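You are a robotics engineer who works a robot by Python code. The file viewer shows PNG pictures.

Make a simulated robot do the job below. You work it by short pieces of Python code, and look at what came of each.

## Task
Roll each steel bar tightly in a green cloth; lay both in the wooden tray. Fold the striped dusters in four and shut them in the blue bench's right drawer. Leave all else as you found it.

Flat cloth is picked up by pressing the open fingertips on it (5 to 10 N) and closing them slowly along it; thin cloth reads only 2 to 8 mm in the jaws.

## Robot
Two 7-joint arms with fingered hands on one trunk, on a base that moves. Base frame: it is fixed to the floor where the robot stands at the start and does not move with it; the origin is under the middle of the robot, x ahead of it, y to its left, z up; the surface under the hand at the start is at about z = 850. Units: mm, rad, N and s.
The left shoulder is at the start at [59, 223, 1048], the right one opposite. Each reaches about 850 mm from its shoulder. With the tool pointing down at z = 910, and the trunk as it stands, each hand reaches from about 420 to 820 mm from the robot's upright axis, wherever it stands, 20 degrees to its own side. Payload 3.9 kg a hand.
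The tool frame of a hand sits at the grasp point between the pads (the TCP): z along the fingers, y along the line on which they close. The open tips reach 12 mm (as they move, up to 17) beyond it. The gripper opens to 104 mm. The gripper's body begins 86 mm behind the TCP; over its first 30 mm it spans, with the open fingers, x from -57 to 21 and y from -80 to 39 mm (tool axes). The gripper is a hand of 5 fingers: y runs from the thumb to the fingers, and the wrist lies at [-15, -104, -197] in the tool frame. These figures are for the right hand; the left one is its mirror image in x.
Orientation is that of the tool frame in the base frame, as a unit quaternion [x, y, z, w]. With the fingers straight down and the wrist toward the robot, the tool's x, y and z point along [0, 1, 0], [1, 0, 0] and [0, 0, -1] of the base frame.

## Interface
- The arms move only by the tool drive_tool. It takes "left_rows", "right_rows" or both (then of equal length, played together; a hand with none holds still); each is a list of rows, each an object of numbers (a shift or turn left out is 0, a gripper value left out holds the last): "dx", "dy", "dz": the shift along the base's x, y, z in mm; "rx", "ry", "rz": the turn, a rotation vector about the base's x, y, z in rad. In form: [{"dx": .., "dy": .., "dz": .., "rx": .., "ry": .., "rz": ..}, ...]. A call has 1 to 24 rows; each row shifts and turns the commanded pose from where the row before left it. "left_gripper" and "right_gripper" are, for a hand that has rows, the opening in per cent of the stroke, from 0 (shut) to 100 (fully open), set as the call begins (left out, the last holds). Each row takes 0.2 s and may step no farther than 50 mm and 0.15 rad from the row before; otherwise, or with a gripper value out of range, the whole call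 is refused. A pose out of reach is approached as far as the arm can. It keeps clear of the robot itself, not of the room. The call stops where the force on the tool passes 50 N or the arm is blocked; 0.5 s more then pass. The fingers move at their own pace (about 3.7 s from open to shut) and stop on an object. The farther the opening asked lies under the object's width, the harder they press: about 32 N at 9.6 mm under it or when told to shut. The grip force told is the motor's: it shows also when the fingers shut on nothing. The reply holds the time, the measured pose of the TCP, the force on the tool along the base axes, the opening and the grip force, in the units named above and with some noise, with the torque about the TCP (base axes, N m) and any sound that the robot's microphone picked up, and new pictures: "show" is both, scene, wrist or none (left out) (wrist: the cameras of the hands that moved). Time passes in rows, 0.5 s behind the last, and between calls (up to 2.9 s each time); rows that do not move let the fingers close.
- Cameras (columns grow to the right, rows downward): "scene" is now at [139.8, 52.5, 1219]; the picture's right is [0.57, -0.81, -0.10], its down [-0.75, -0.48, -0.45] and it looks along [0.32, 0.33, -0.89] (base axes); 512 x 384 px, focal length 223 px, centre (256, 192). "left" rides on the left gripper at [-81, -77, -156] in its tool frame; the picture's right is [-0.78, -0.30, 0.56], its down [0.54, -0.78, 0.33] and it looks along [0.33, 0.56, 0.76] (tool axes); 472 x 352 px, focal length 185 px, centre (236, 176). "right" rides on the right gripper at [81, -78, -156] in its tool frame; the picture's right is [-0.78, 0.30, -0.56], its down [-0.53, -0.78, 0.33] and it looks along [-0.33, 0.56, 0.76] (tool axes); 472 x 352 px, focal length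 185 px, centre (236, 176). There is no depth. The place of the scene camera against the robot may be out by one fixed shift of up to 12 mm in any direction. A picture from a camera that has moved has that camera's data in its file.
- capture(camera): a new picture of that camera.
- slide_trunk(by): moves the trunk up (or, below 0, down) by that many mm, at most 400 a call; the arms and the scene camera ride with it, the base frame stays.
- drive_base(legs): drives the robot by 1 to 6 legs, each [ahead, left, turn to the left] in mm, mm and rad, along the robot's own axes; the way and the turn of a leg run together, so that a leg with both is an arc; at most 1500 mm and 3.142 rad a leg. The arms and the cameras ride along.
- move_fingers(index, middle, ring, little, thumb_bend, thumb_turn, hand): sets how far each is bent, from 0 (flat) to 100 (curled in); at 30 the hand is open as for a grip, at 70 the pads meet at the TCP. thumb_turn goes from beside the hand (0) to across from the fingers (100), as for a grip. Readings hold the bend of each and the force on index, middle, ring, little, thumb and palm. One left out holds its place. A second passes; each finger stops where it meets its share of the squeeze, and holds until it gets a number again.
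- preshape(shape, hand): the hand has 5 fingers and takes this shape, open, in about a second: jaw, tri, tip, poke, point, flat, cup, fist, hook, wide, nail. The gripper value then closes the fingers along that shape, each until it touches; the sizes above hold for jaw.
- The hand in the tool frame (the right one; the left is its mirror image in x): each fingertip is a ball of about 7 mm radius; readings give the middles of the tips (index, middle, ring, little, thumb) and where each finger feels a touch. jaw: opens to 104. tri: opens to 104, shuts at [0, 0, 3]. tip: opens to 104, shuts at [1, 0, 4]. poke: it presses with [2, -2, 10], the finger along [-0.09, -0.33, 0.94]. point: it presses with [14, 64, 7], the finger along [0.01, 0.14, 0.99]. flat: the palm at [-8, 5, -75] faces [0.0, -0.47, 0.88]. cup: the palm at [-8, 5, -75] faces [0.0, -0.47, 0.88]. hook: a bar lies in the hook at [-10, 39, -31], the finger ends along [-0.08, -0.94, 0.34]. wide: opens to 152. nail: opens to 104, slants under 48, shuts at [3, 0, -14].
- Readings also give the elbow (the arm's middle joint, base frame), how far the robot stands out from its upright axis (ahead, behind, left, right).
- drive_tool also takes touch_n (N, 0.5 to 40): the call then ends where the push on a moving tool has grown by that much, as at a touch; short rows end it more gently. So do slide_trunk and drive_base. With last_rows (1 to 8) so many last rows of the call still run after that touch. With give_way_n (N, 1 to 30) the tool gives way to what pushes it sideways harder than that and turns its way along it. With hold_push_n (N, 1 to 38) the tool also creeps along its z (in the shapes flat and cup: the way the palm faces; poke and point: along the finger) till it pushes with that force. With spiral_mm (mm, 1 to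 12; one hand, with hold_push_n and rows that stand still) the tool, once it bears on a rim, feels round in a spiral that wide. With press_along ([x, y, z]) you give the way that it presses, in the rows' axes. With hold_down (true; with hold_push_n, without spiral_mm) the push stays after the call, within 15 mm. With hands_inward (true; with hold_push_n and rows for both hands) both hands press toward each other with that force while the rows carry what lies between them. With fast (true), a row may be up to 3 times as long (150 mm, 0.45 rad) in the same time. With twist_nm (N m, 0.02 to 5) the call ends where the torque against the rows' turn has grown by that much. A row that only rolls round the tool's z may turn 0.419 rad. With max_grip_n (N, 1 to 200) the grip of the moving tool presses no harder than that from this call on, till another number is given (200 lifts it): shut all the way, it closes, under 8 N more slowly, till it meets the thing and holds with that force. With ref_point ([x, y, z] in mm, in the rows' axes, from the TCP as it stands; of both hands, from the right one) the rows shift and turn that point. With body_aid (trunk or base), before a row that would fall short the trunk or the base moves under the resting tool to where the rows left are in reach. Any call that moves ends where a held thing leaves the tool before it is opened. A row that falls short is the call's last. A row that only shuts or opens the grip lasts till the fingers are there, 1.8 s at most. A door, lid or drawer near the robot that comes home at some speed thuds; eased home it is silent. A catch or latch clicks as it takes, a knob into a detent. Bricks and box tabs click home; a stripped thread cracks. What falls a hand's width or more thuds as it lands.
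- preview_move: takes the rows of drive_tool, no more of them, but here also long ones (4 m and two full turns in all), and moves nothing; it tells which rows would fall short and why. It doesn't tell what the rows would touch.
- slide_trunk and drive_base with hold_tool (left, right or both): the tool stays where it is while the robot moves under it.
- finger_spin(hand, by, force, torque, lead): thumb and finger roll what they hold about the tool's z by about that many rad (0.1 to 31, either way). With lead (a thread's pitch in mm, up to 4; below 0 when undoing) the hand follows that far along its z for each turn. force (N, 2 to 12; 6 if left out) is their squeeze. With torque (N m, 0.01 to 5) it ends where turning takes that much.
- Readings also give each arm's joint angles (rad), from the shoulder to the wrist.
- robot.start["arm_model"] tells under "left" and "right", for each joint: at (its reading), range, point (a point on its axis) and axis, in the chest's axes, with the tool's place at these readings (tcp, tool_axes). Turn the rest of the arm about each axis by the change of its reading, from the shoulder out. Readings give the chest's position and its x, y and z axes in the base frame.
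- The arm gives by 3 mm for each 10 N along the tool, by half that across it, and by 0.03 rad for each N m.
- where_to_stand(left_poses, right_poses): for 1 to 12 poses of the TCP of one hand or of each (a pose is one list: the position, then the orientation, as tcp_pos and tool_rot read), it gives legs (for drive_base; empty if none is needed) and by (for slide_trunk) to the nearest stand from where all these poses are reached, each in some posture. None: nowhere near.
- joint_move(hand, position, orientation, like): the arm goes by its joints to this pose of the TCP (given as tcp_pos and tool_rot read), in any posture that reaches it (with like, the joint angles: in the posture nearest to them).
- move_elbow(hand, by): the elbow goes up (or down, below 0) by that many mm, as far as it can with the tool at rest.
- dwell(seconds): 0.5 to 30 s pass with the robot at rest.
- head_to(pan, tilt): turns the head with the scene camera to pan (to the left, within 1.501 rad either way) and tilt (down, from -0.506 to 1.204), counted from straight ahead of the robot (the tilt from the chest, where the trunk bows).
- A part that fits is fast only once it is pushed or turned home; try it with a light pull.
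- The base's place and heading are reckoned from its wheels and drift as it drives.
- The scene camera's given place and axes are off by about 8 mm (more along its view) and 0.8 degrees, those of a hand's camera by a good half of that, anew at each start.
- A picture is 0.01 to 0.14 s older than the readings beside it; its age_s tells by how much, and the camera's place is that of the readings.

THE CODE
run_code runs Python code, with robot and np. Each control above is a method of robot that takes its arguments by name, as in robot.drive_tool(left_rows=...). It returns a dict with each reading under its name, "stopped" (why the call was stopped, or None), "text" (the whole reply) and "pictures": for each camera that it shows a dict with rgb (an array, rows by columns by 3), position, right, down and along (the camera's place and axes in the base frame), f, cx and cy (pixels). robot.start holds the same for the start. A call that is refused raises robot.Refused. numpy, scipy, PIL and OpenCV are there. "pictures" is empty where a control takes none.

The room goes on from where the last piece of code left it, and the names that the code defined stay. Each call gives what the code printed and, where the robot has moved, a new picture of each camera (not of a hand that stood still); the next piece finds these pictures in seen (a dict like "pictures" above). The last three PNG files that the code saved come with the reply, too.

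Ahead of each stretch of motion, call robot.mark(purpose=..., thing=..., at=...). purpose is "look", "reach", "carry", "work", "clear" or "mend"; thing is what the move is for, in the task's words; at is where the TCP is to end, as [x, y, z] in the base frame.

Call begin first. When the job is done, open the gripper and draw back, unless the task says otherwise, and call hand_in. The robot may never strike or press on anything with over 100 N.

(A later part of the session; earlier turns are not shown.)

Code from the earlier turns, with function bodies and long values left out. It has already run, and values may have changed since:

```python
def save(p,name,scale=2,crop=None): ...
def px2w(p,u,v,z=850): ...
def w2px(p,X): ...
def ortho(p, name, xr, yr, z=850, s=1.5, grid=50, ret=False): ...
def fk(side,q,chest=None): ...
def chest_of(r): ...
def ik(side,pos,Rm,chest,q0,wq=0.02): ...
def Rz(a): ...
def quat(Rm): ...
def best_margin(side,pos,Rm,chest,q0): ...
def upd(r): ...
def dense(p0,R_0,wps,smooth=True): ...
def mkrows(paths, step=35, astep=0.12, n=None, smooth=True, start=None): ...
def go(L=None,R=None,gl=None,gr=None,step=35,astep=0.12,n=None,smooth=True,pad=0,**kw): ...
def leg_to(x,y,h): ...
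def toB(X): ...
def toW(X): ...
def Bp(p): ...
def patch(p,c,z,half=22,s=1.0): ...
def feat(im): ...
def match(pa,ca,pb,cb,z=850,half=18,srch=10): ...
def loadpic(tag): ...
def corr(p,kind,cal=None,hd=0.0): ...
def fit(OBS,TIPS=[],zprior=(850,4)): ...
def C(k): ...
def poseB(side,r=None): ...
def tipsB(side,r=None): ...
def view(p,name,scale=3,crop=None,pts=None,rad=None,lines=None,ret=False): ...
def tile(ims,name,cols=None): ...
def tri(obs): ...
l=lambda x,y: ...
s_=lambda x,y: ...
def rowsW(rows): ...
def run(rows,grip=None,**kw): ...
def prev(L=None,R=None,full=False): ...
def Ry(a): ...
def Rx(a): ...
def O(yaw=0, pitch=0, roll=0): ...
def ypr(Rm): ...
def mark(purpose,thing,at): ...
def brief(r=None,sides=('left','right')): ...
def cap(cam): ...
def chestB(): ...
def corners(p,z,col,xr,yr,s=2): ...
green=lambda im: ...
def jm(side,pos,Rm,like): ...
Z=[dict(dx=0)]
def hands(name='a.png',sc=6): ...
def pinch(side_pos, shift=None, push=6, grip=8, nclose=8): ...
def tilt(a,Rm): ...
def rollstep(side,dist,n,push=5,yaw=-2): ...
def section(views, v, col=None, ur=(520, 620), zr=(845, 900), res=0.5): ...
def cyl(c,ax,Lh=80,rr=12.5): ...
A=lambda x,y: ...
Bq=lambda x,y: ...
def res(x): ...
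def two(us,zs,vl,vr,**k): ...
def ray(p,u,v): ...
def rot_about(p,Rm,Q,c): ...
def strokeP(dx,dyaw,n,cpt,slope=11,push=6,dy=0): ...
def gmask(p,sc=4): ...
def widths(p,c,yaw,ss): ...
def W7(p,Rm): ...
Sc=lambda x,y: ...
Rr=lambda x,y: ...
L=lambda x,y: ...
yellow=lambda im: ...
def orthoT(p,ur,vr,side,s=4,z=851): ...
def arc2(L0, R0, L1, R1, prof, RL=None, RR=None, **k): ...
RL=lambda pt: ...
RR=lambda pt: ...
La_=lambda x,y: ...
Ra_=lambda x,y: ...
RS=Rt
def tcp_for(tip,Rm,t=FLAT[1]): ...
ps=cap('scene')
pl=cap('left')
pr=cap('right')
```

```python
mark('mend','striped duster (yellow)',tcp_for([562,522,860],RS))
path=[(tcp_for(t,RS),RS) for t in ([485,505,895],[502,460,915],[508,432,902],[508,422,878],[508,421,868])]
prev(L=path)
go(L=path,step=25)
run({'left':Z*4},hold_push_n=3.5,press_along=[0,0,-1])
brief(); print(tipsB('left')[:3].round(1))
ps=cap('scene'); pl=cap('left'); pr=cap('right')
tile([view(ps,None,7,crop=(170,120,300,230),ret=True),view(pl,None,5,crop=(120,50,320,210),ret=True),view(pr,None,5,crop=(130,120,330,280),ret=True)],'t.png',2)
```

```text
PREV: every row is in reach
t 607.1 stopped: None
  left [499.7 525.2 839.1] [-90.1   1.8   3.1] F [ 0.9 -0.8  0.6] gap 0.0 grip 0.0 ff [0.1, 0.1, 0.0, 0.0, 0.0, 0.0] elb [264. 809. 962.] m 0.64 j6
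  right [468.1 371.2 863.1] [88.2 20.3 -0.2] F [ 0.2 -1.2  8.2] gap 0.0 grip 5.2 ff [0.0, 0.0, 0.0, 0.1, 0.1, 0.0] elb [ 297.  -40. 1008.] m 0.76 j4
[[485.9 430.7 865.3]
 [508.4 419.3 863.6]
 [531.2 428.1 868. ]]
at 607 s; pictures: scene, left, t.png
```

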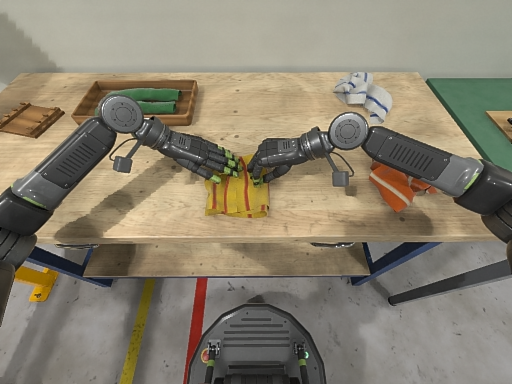

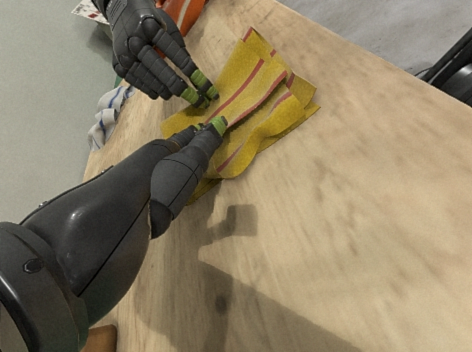

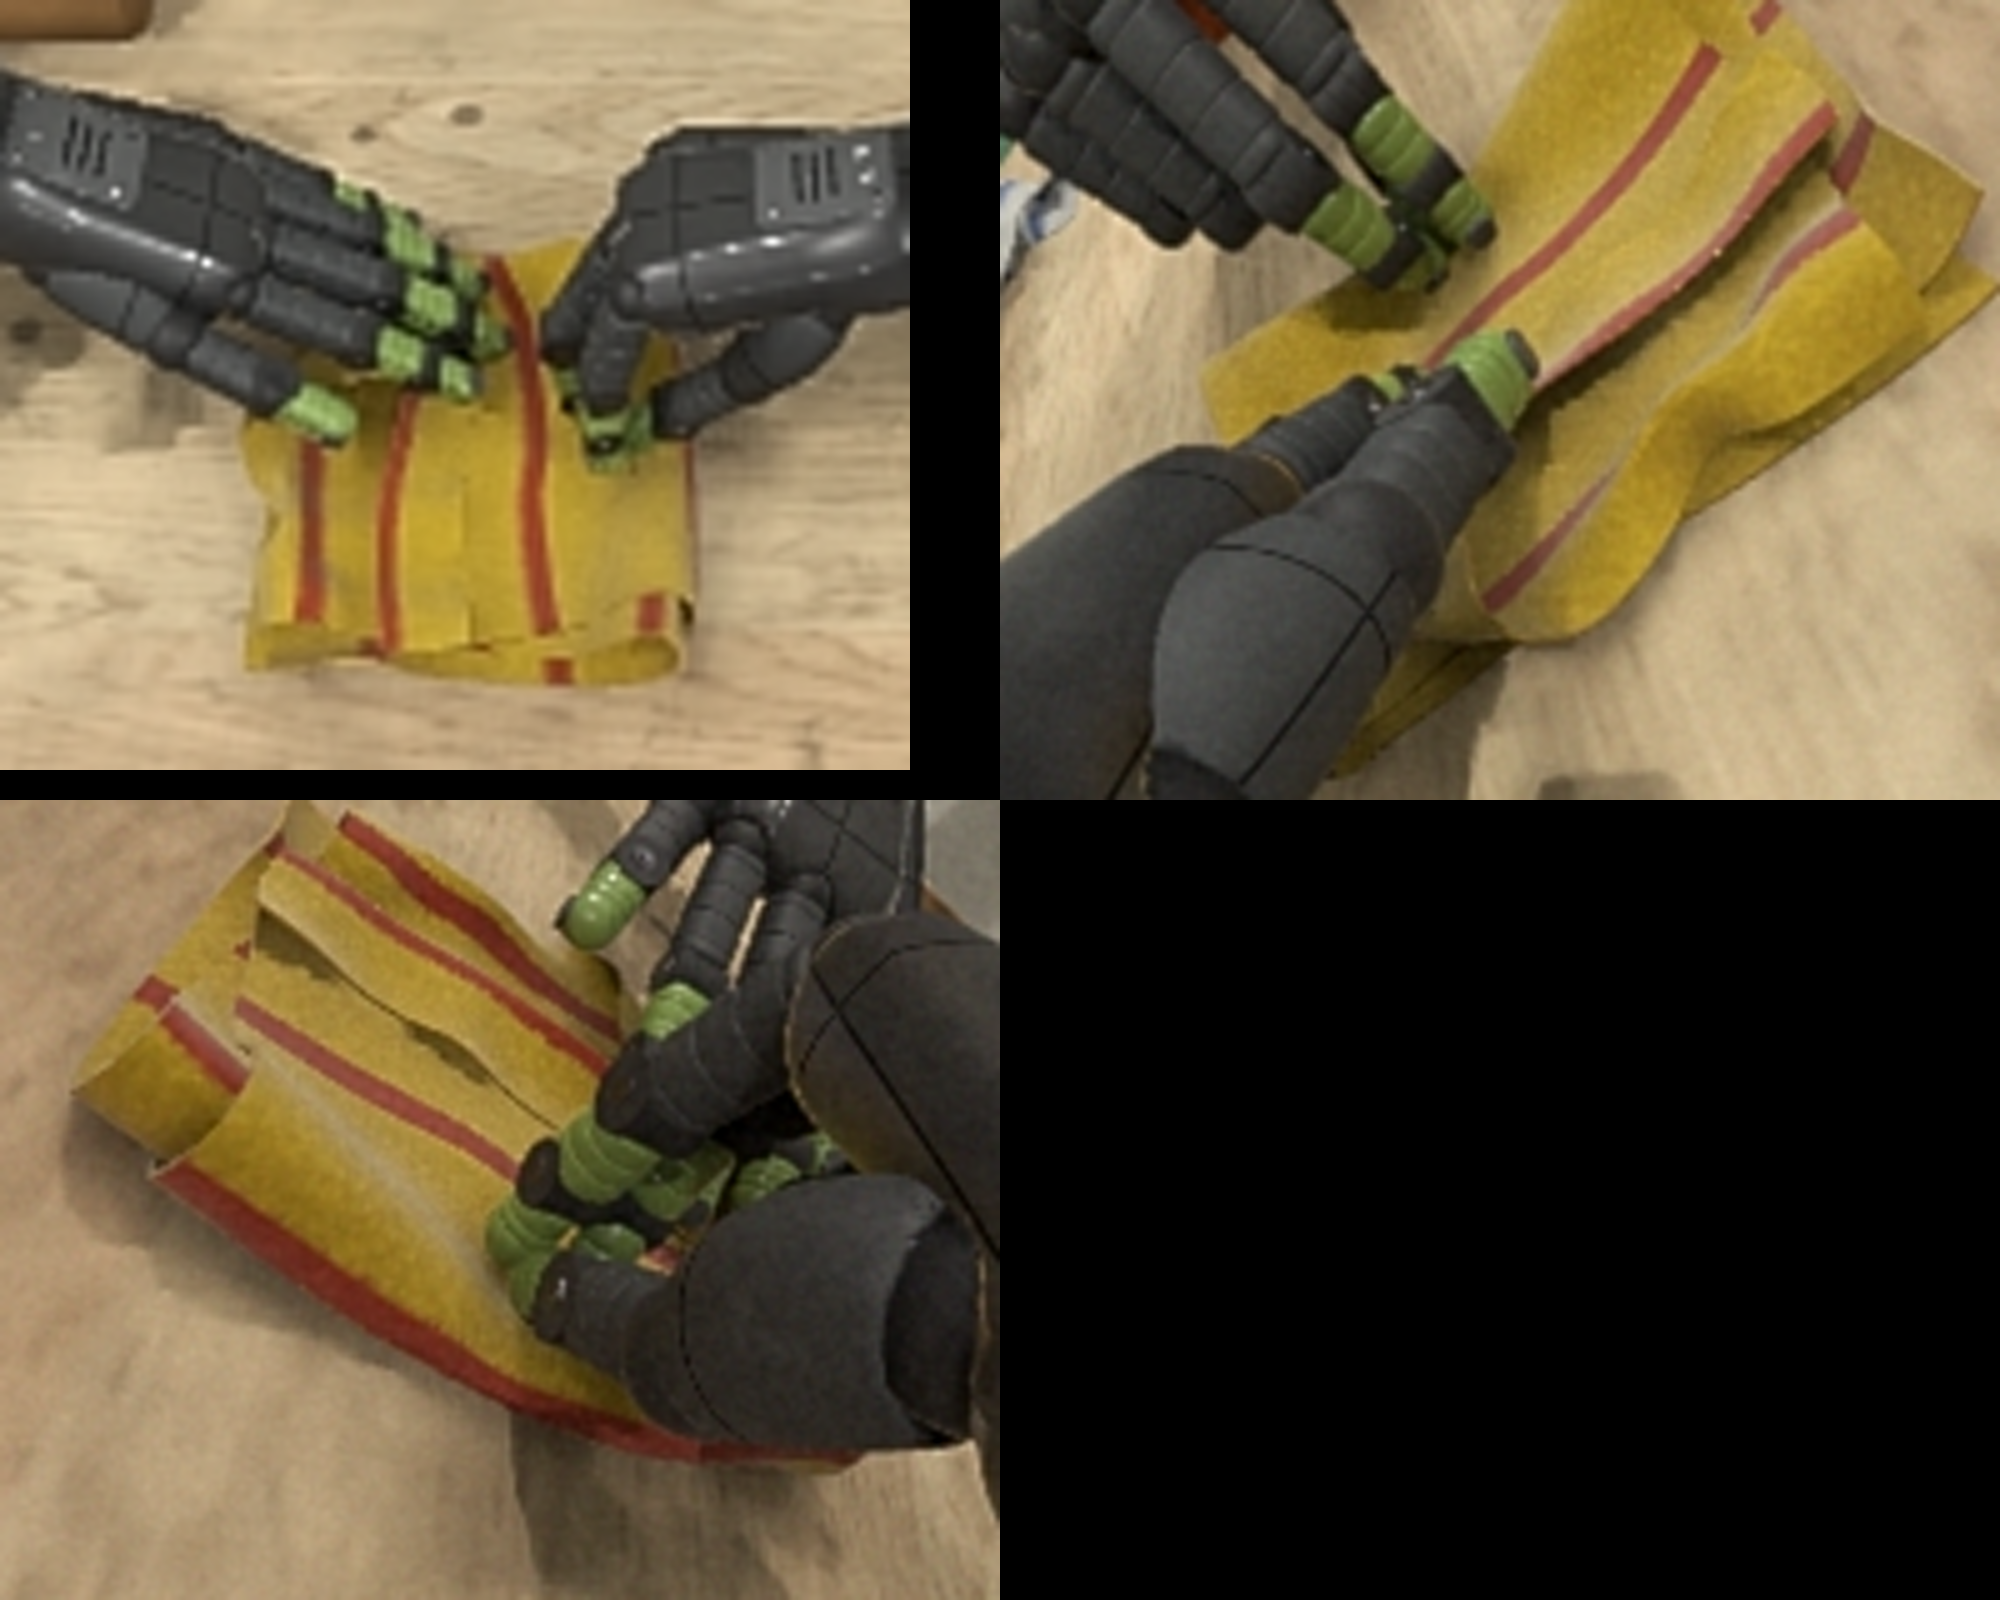

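```python
run({'left':[dict(dz=-1.5)]*2+Z*2},hold_push_n=4,press_along=[0,0,-1])
brief(sides=['left']); print(tipsB('left')[:3].round(1))
run({'left':[dict(dx=4.0,dy=8.0)]*7},hold_push_n=3.5,press_along=[0,0,-1])
brief(); print(tipsB('left')[:3].round(1))
ps=cap('scene'); pl=cap('left'); pr=cap('right')
tile([view(ps,None,7,crop=(170,120,300,230),ret=True),view(pl,None,5,crop=(140,50,340,210),ret=True),view(pr,None,5,crop=(130,100,330,260),ret=True)],'t.png',2)
```

```text
t 608.1 stopped: None
  left [500.1 525.  834.6] [-90.1   2.3   3.2] F [ 0.3 -0.4  2.3] gap 0.0 grip 0.1 ff [0.1, 0.0, 0.0, 0.0, 0.1, 0.0] elb [263. 808. 960.] m 0.65 j6
[[486.2 430.8 861.6]
 [508.6 419.1 860.1]
 [531.5 428.1 864.3]]
t 610.1 stopped: None
  left [527.5 578.7 834.3] [-90.3   2.6   3.2] F [-0.1 -4.2  3.5] gap 0.0 grip 0.2 ff [0.0, 0.0, 0.0, 0.0, 0.0, 0.1] elb [261. 817. 969.] m 0.59 j6
  right [468.3 371.9 862.7] [88.1 20.4 -0.1] F [1.1 0.6 8. ] gap 0.0 grip 4.7 ff [0.0, 0.0, 0.0, 0.1, 0.1, 0.1] elb [ 297.  -40. 1008.] m 0.76 j4
[[513.6 483.2 862.5]
 [536.4 472.9 860.6]
 [558.5 481.8 864.6]]
at 610 s; pictures: scene, left, t.png
```

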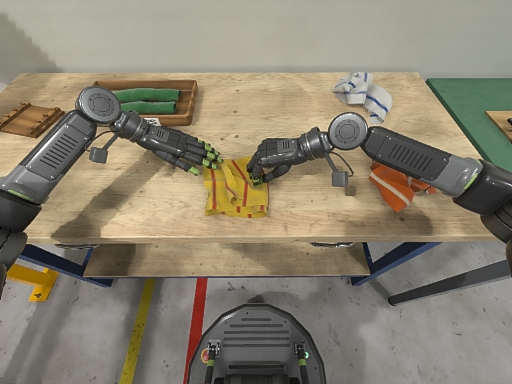

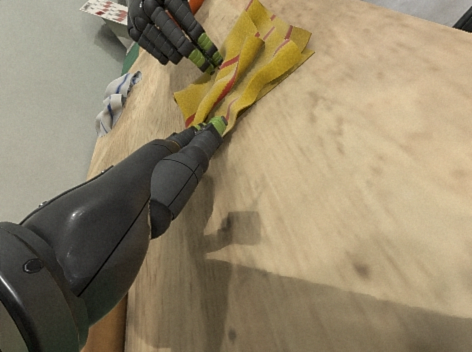

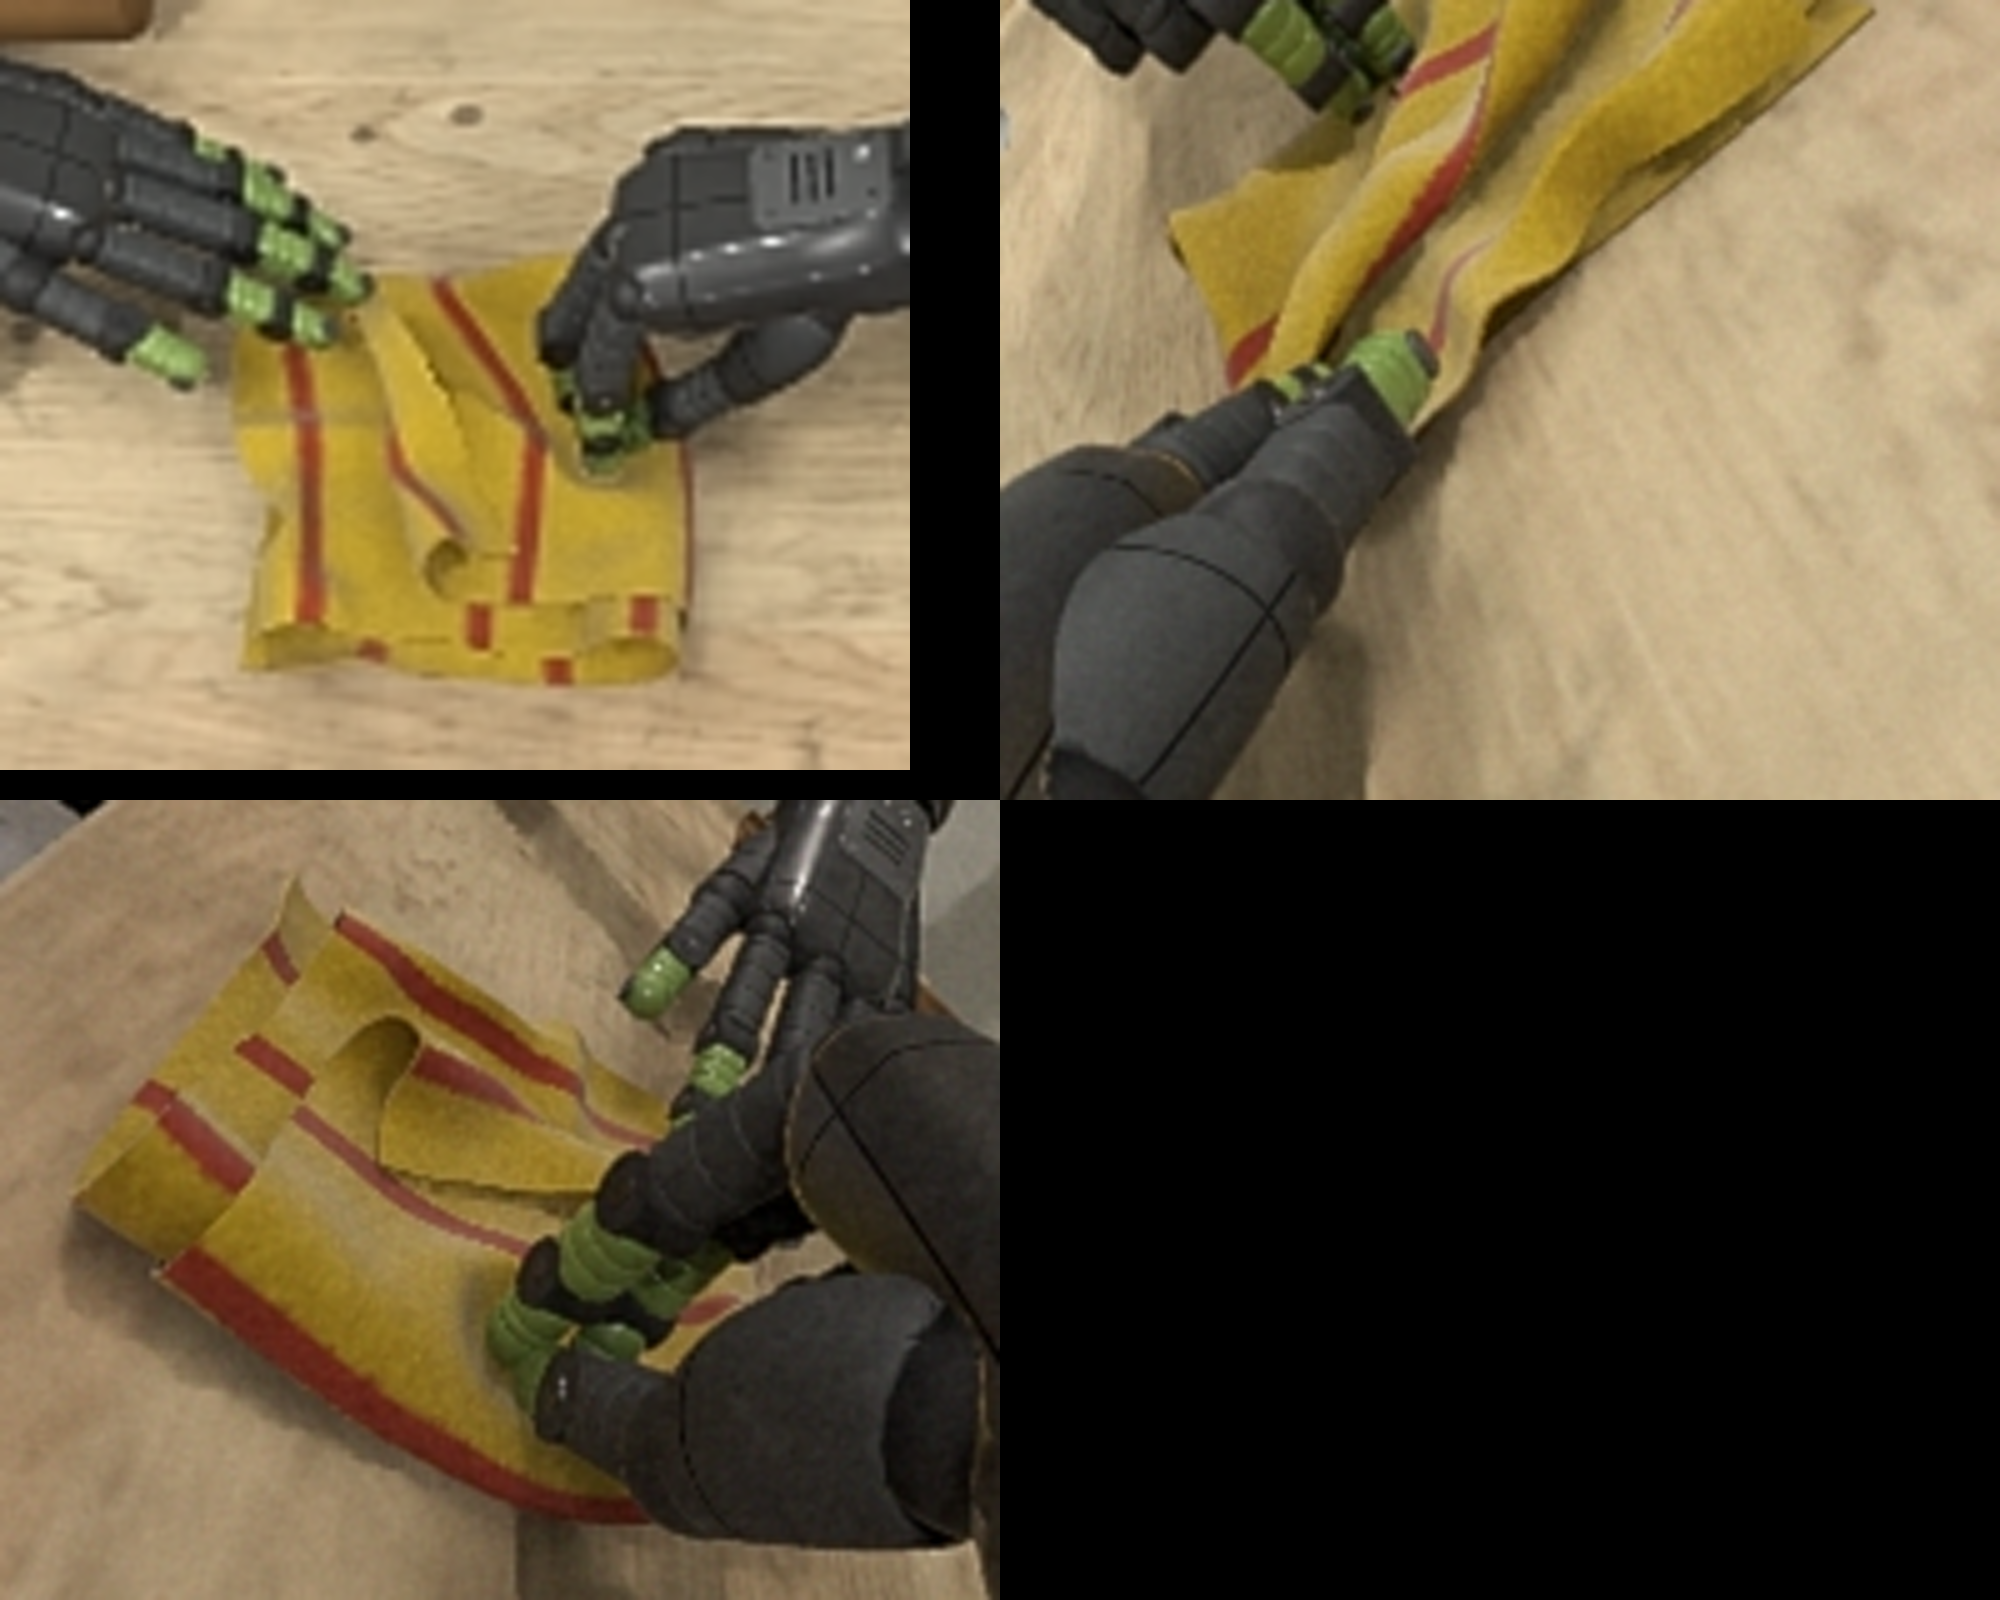

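```python
run({'left':[dict(dx=1.0,dy=8.0)]*6},hold_push_n=2.0,press_along=[0,0,-1])
brief(); print(tipsB('left')[:3].round(1))
ps=cap('scene'); pl=cap('left'); pr=cap('right')
tile([view(ps,None,7,crop=(170,120,300,230),ret=True),view(pl,None,5,crop=(140,20,340,180),ret=True),view(pr,None,5,crop=(130,100,330,260),ret=True),ortho(ps,None,(370,570),(320,550),z=862,s=4,ret=True)],'t.png',2)
```

```text
t 611.9 stopped: None
  left [534.4 628.8 835.1] [-90.1   2.2   3.2] F [ 0.7 -0.5  1.6] gap 0.0 grip 0.1 ff [0.2, 1.9, 0.0, 0.0, 0.1, 0.0] elb [252. 829. 977.] m 0.54 j6
  right [468.2 372.2 862.3] [88.1 20.4 -0.1] F [ 1.6 -0.1  8.4] gap 0.0 grip 5.5 ff [0.1, 0.0, 0.1, 0.1, 0.0, 0.1] elb [ 297.  -40. 1008.] m 0.76 j4
[[520.8 532.2 862.8]
 [544.5 526.  855.6]
 [565.9 531.8 864.6]]
at 612 s; pictures: scene, left, t.png
```

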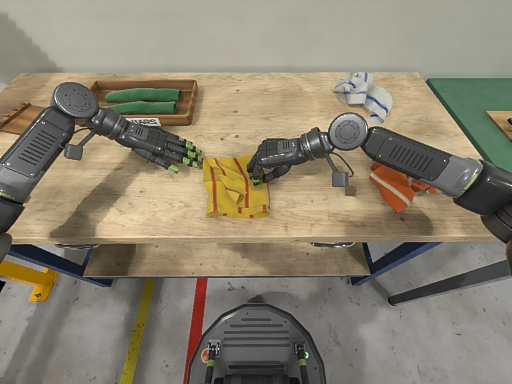

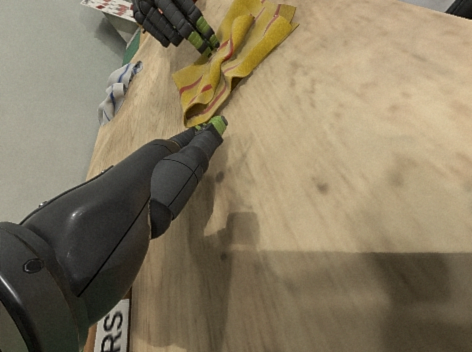

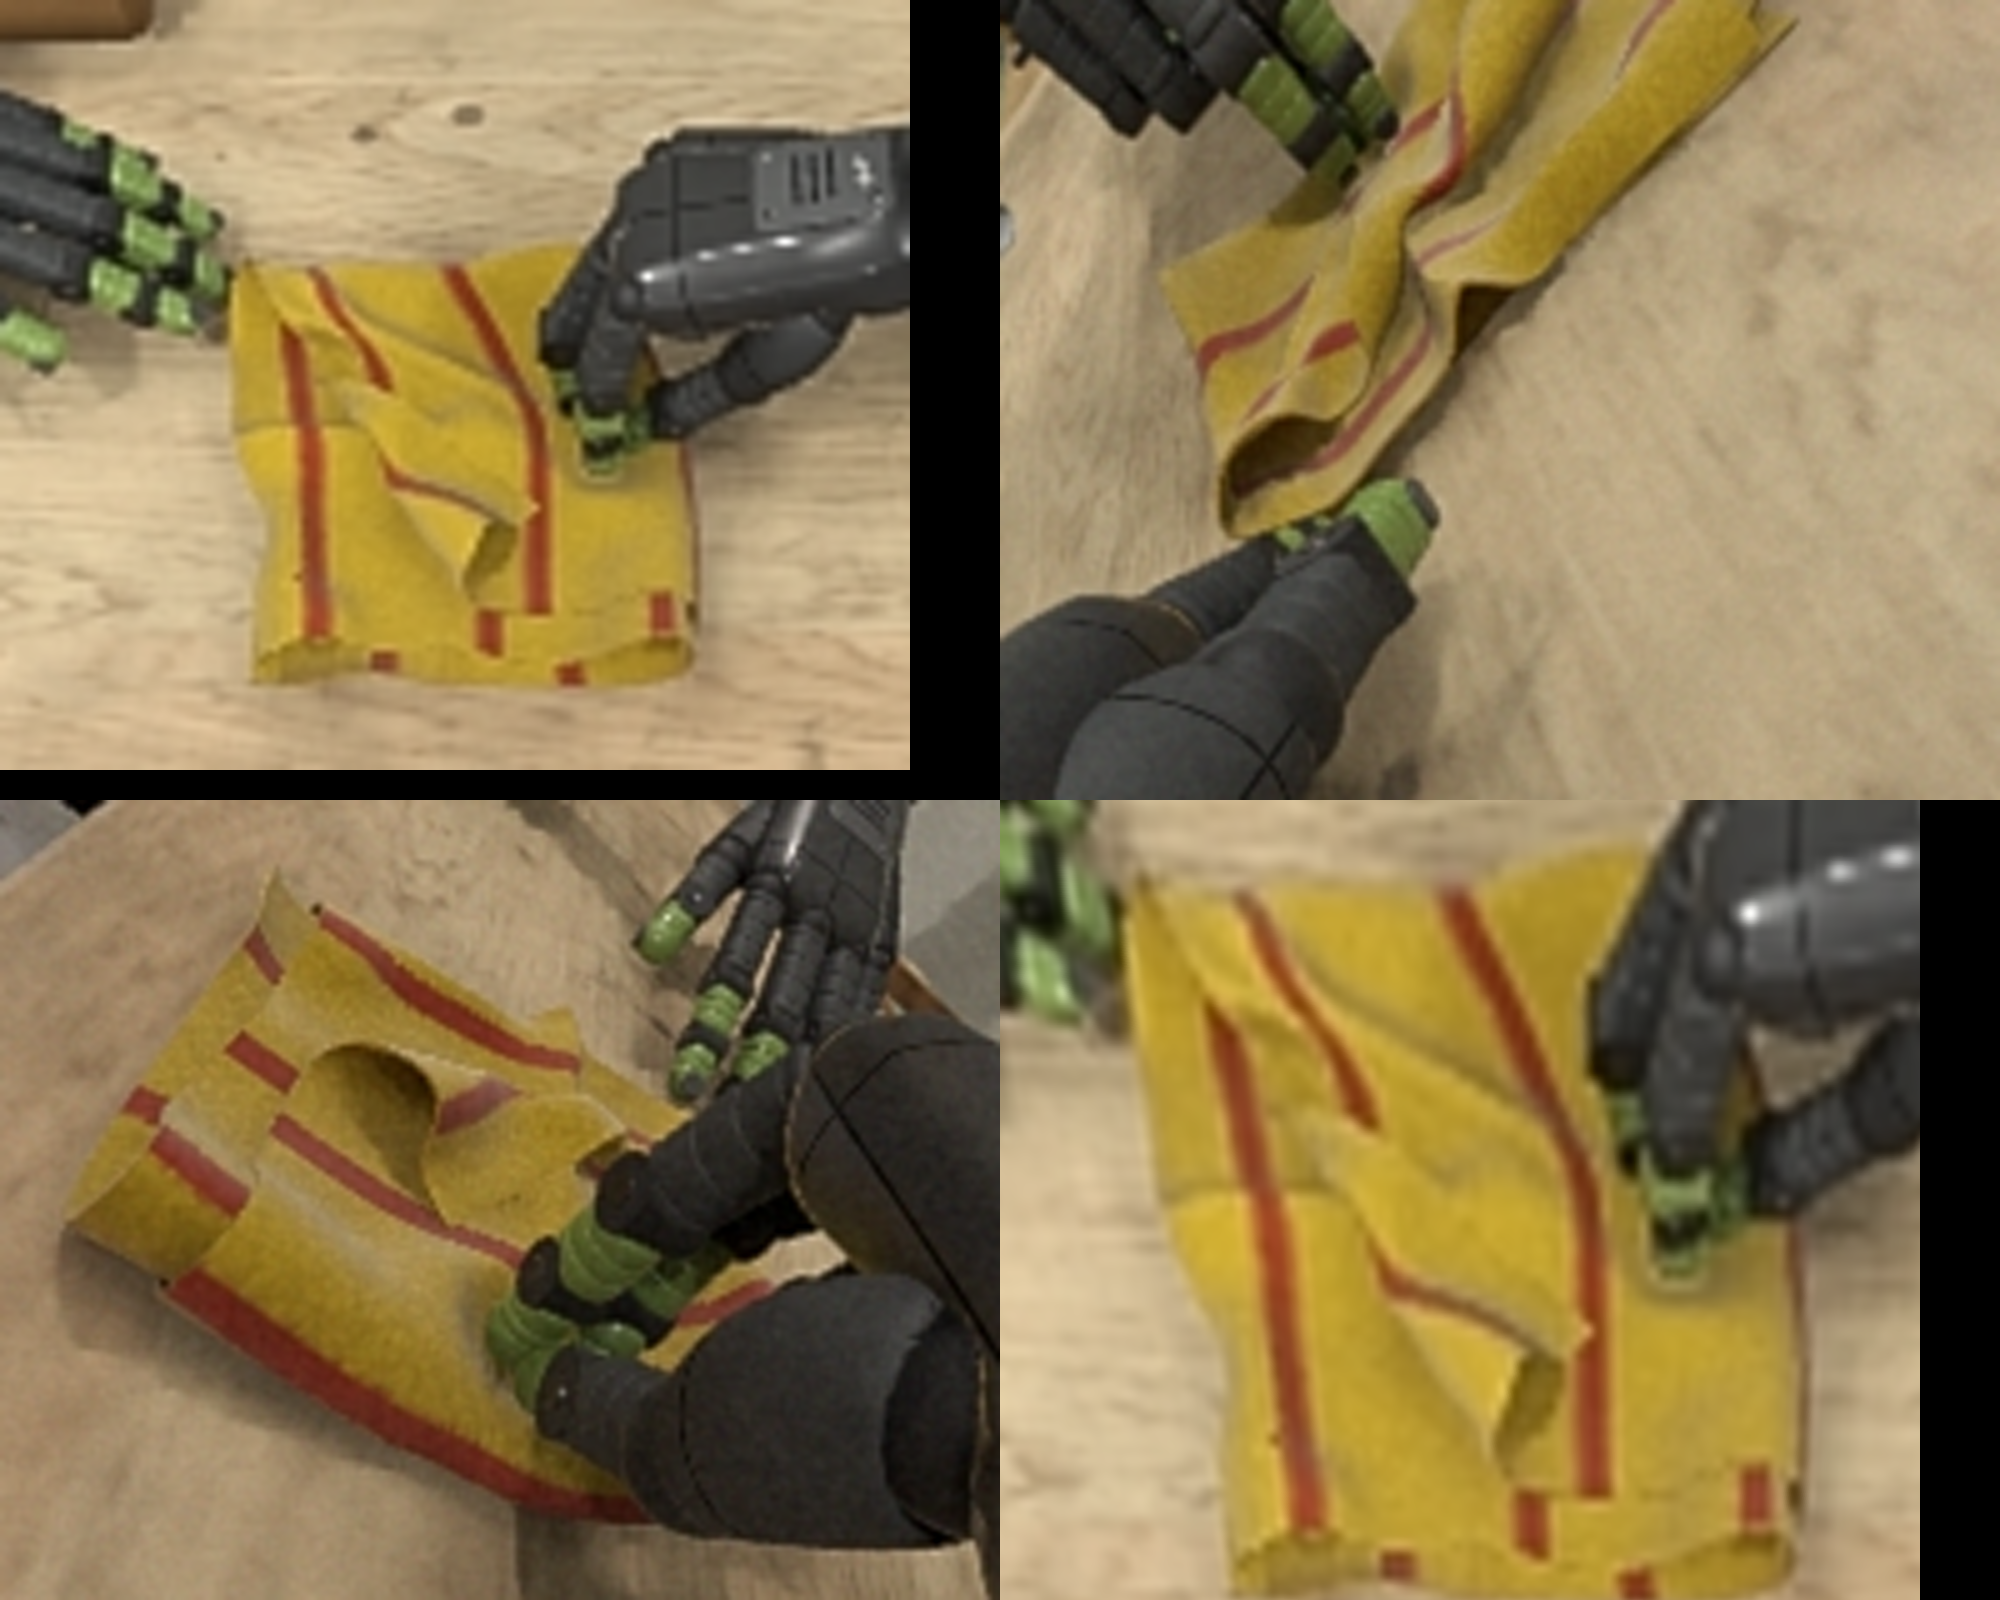

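```python
mark('mend','striped duster (yellow)',tcp_for([382,512,860],RS))
path=[(tcp_for(t,RS),RS) for t in ([525,515,890],[470,460,912],[441,424,900],[439,414,876],[439,414,864])]
go(L=path,step=28)
run({'left':[dict(dz=-1.0)]*2+Z*2},hold_push_n=3,press_along=[0,0,-1])
brief(sides=['left']); print(tipsB('left')[:3].round(1))
ps=cap('scene'); pl=cap('left'); pr=cap('right')
tile([view(ps,None,7,crop=(170,120,300,230),ret=True),view(pl,None,5,crop=(120,70,320,230),ret=True),view(pr,None,5,crop=(110,100,310,260),ret=True)],'t.png',2)
```

```text
t 615.5 stopped: None
  left [429.5 518.3 835.7] [-89.8   2.2   2.8] F [1.4 0.1 1.4] gap 0.0 grip 0.0 ff [0.0, 0.0, 0.0, 0.0, 0.1, 0.1] elb [225. 836. 954.] m 0.56 j4
[[416.4 421.6 863.4]
 [440.1 412.4 860.2]
 [461.4 422.1 863.8]]
at 616 s; pictures: scene, left, t.png
```

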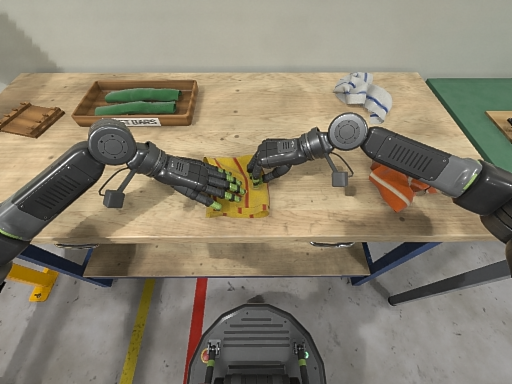

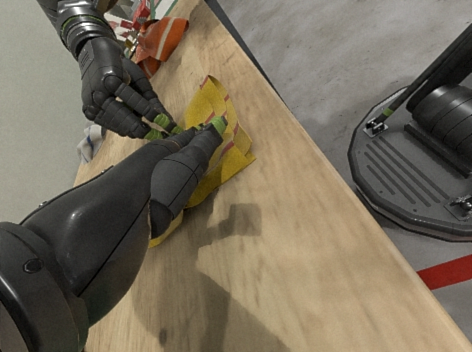

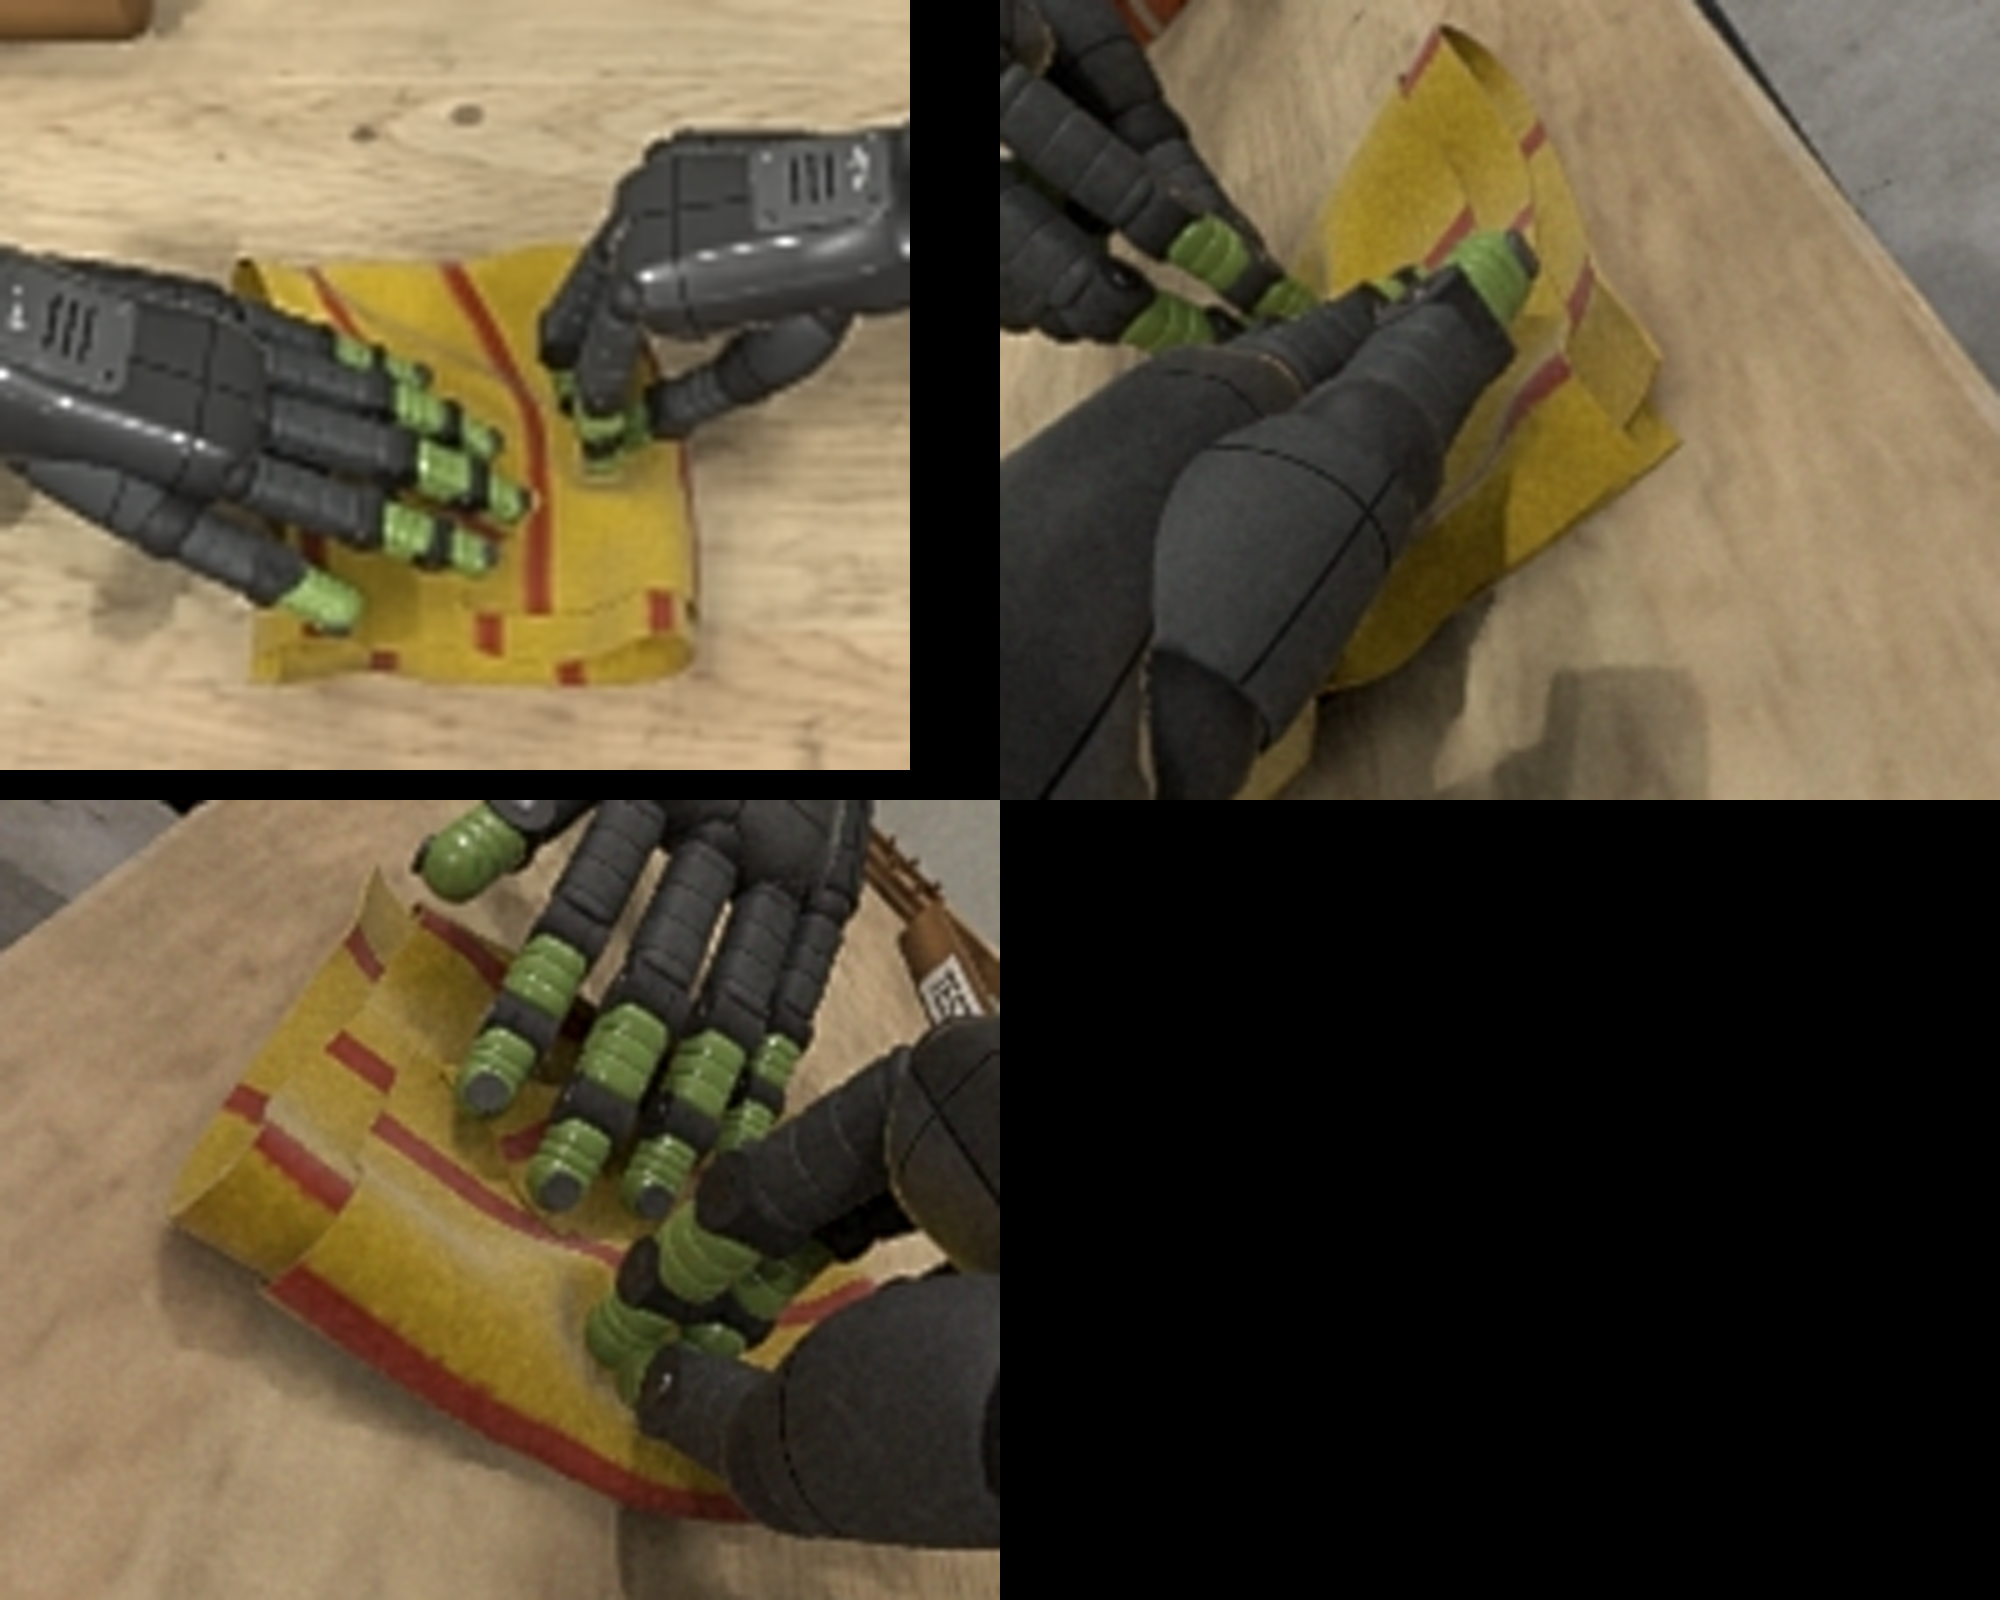

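```python
run({'left':[dict(dx=-4.8,dy=7.5)]*7},hold_push_n=3.0,press_along=[0,0,-1])
brief(); print(tipsB('left')[:3].round(1))
ps=cap('scene'); pl=cap('left'); pr=cap('right')
tile([view(ps,None,7,crop=(170,120,300,230),ret=True),view(pl,None,5,crop=(120,70,320,230),ret=True),view(pr,None,5,crop=(110,100,310,260),ret=True)],'t.png',2)
```

```text
t 617.5 stopped: None
  left [396.6 569.7 834.8] [-89.6   2.4   2.8] F [ 2.2 -1.4  3.5] gap 0.0 grip 0.1 ff [0.0, 0.1, 0.1, 0.0, 0.0, 0.0] elb [175. 878. 976.] m 0.46 j4
  right [468.2 372.4 861.5] [88.2 20.3 -0.2] F [ 0.7 -0.7  8.5] gap 0.0 grip 4.9 ff [0.0, 0.0, 0.1, 0.1, 0.0, 0.0] elb [ 297.  -40. 1007.] m 0.76 j4
[[384.6 474.4 861.8]
 [407.7 463.9 860.4]
 [429.7 473.2 864.2]]
at 617 s; pictures: scene, left, t.png
```

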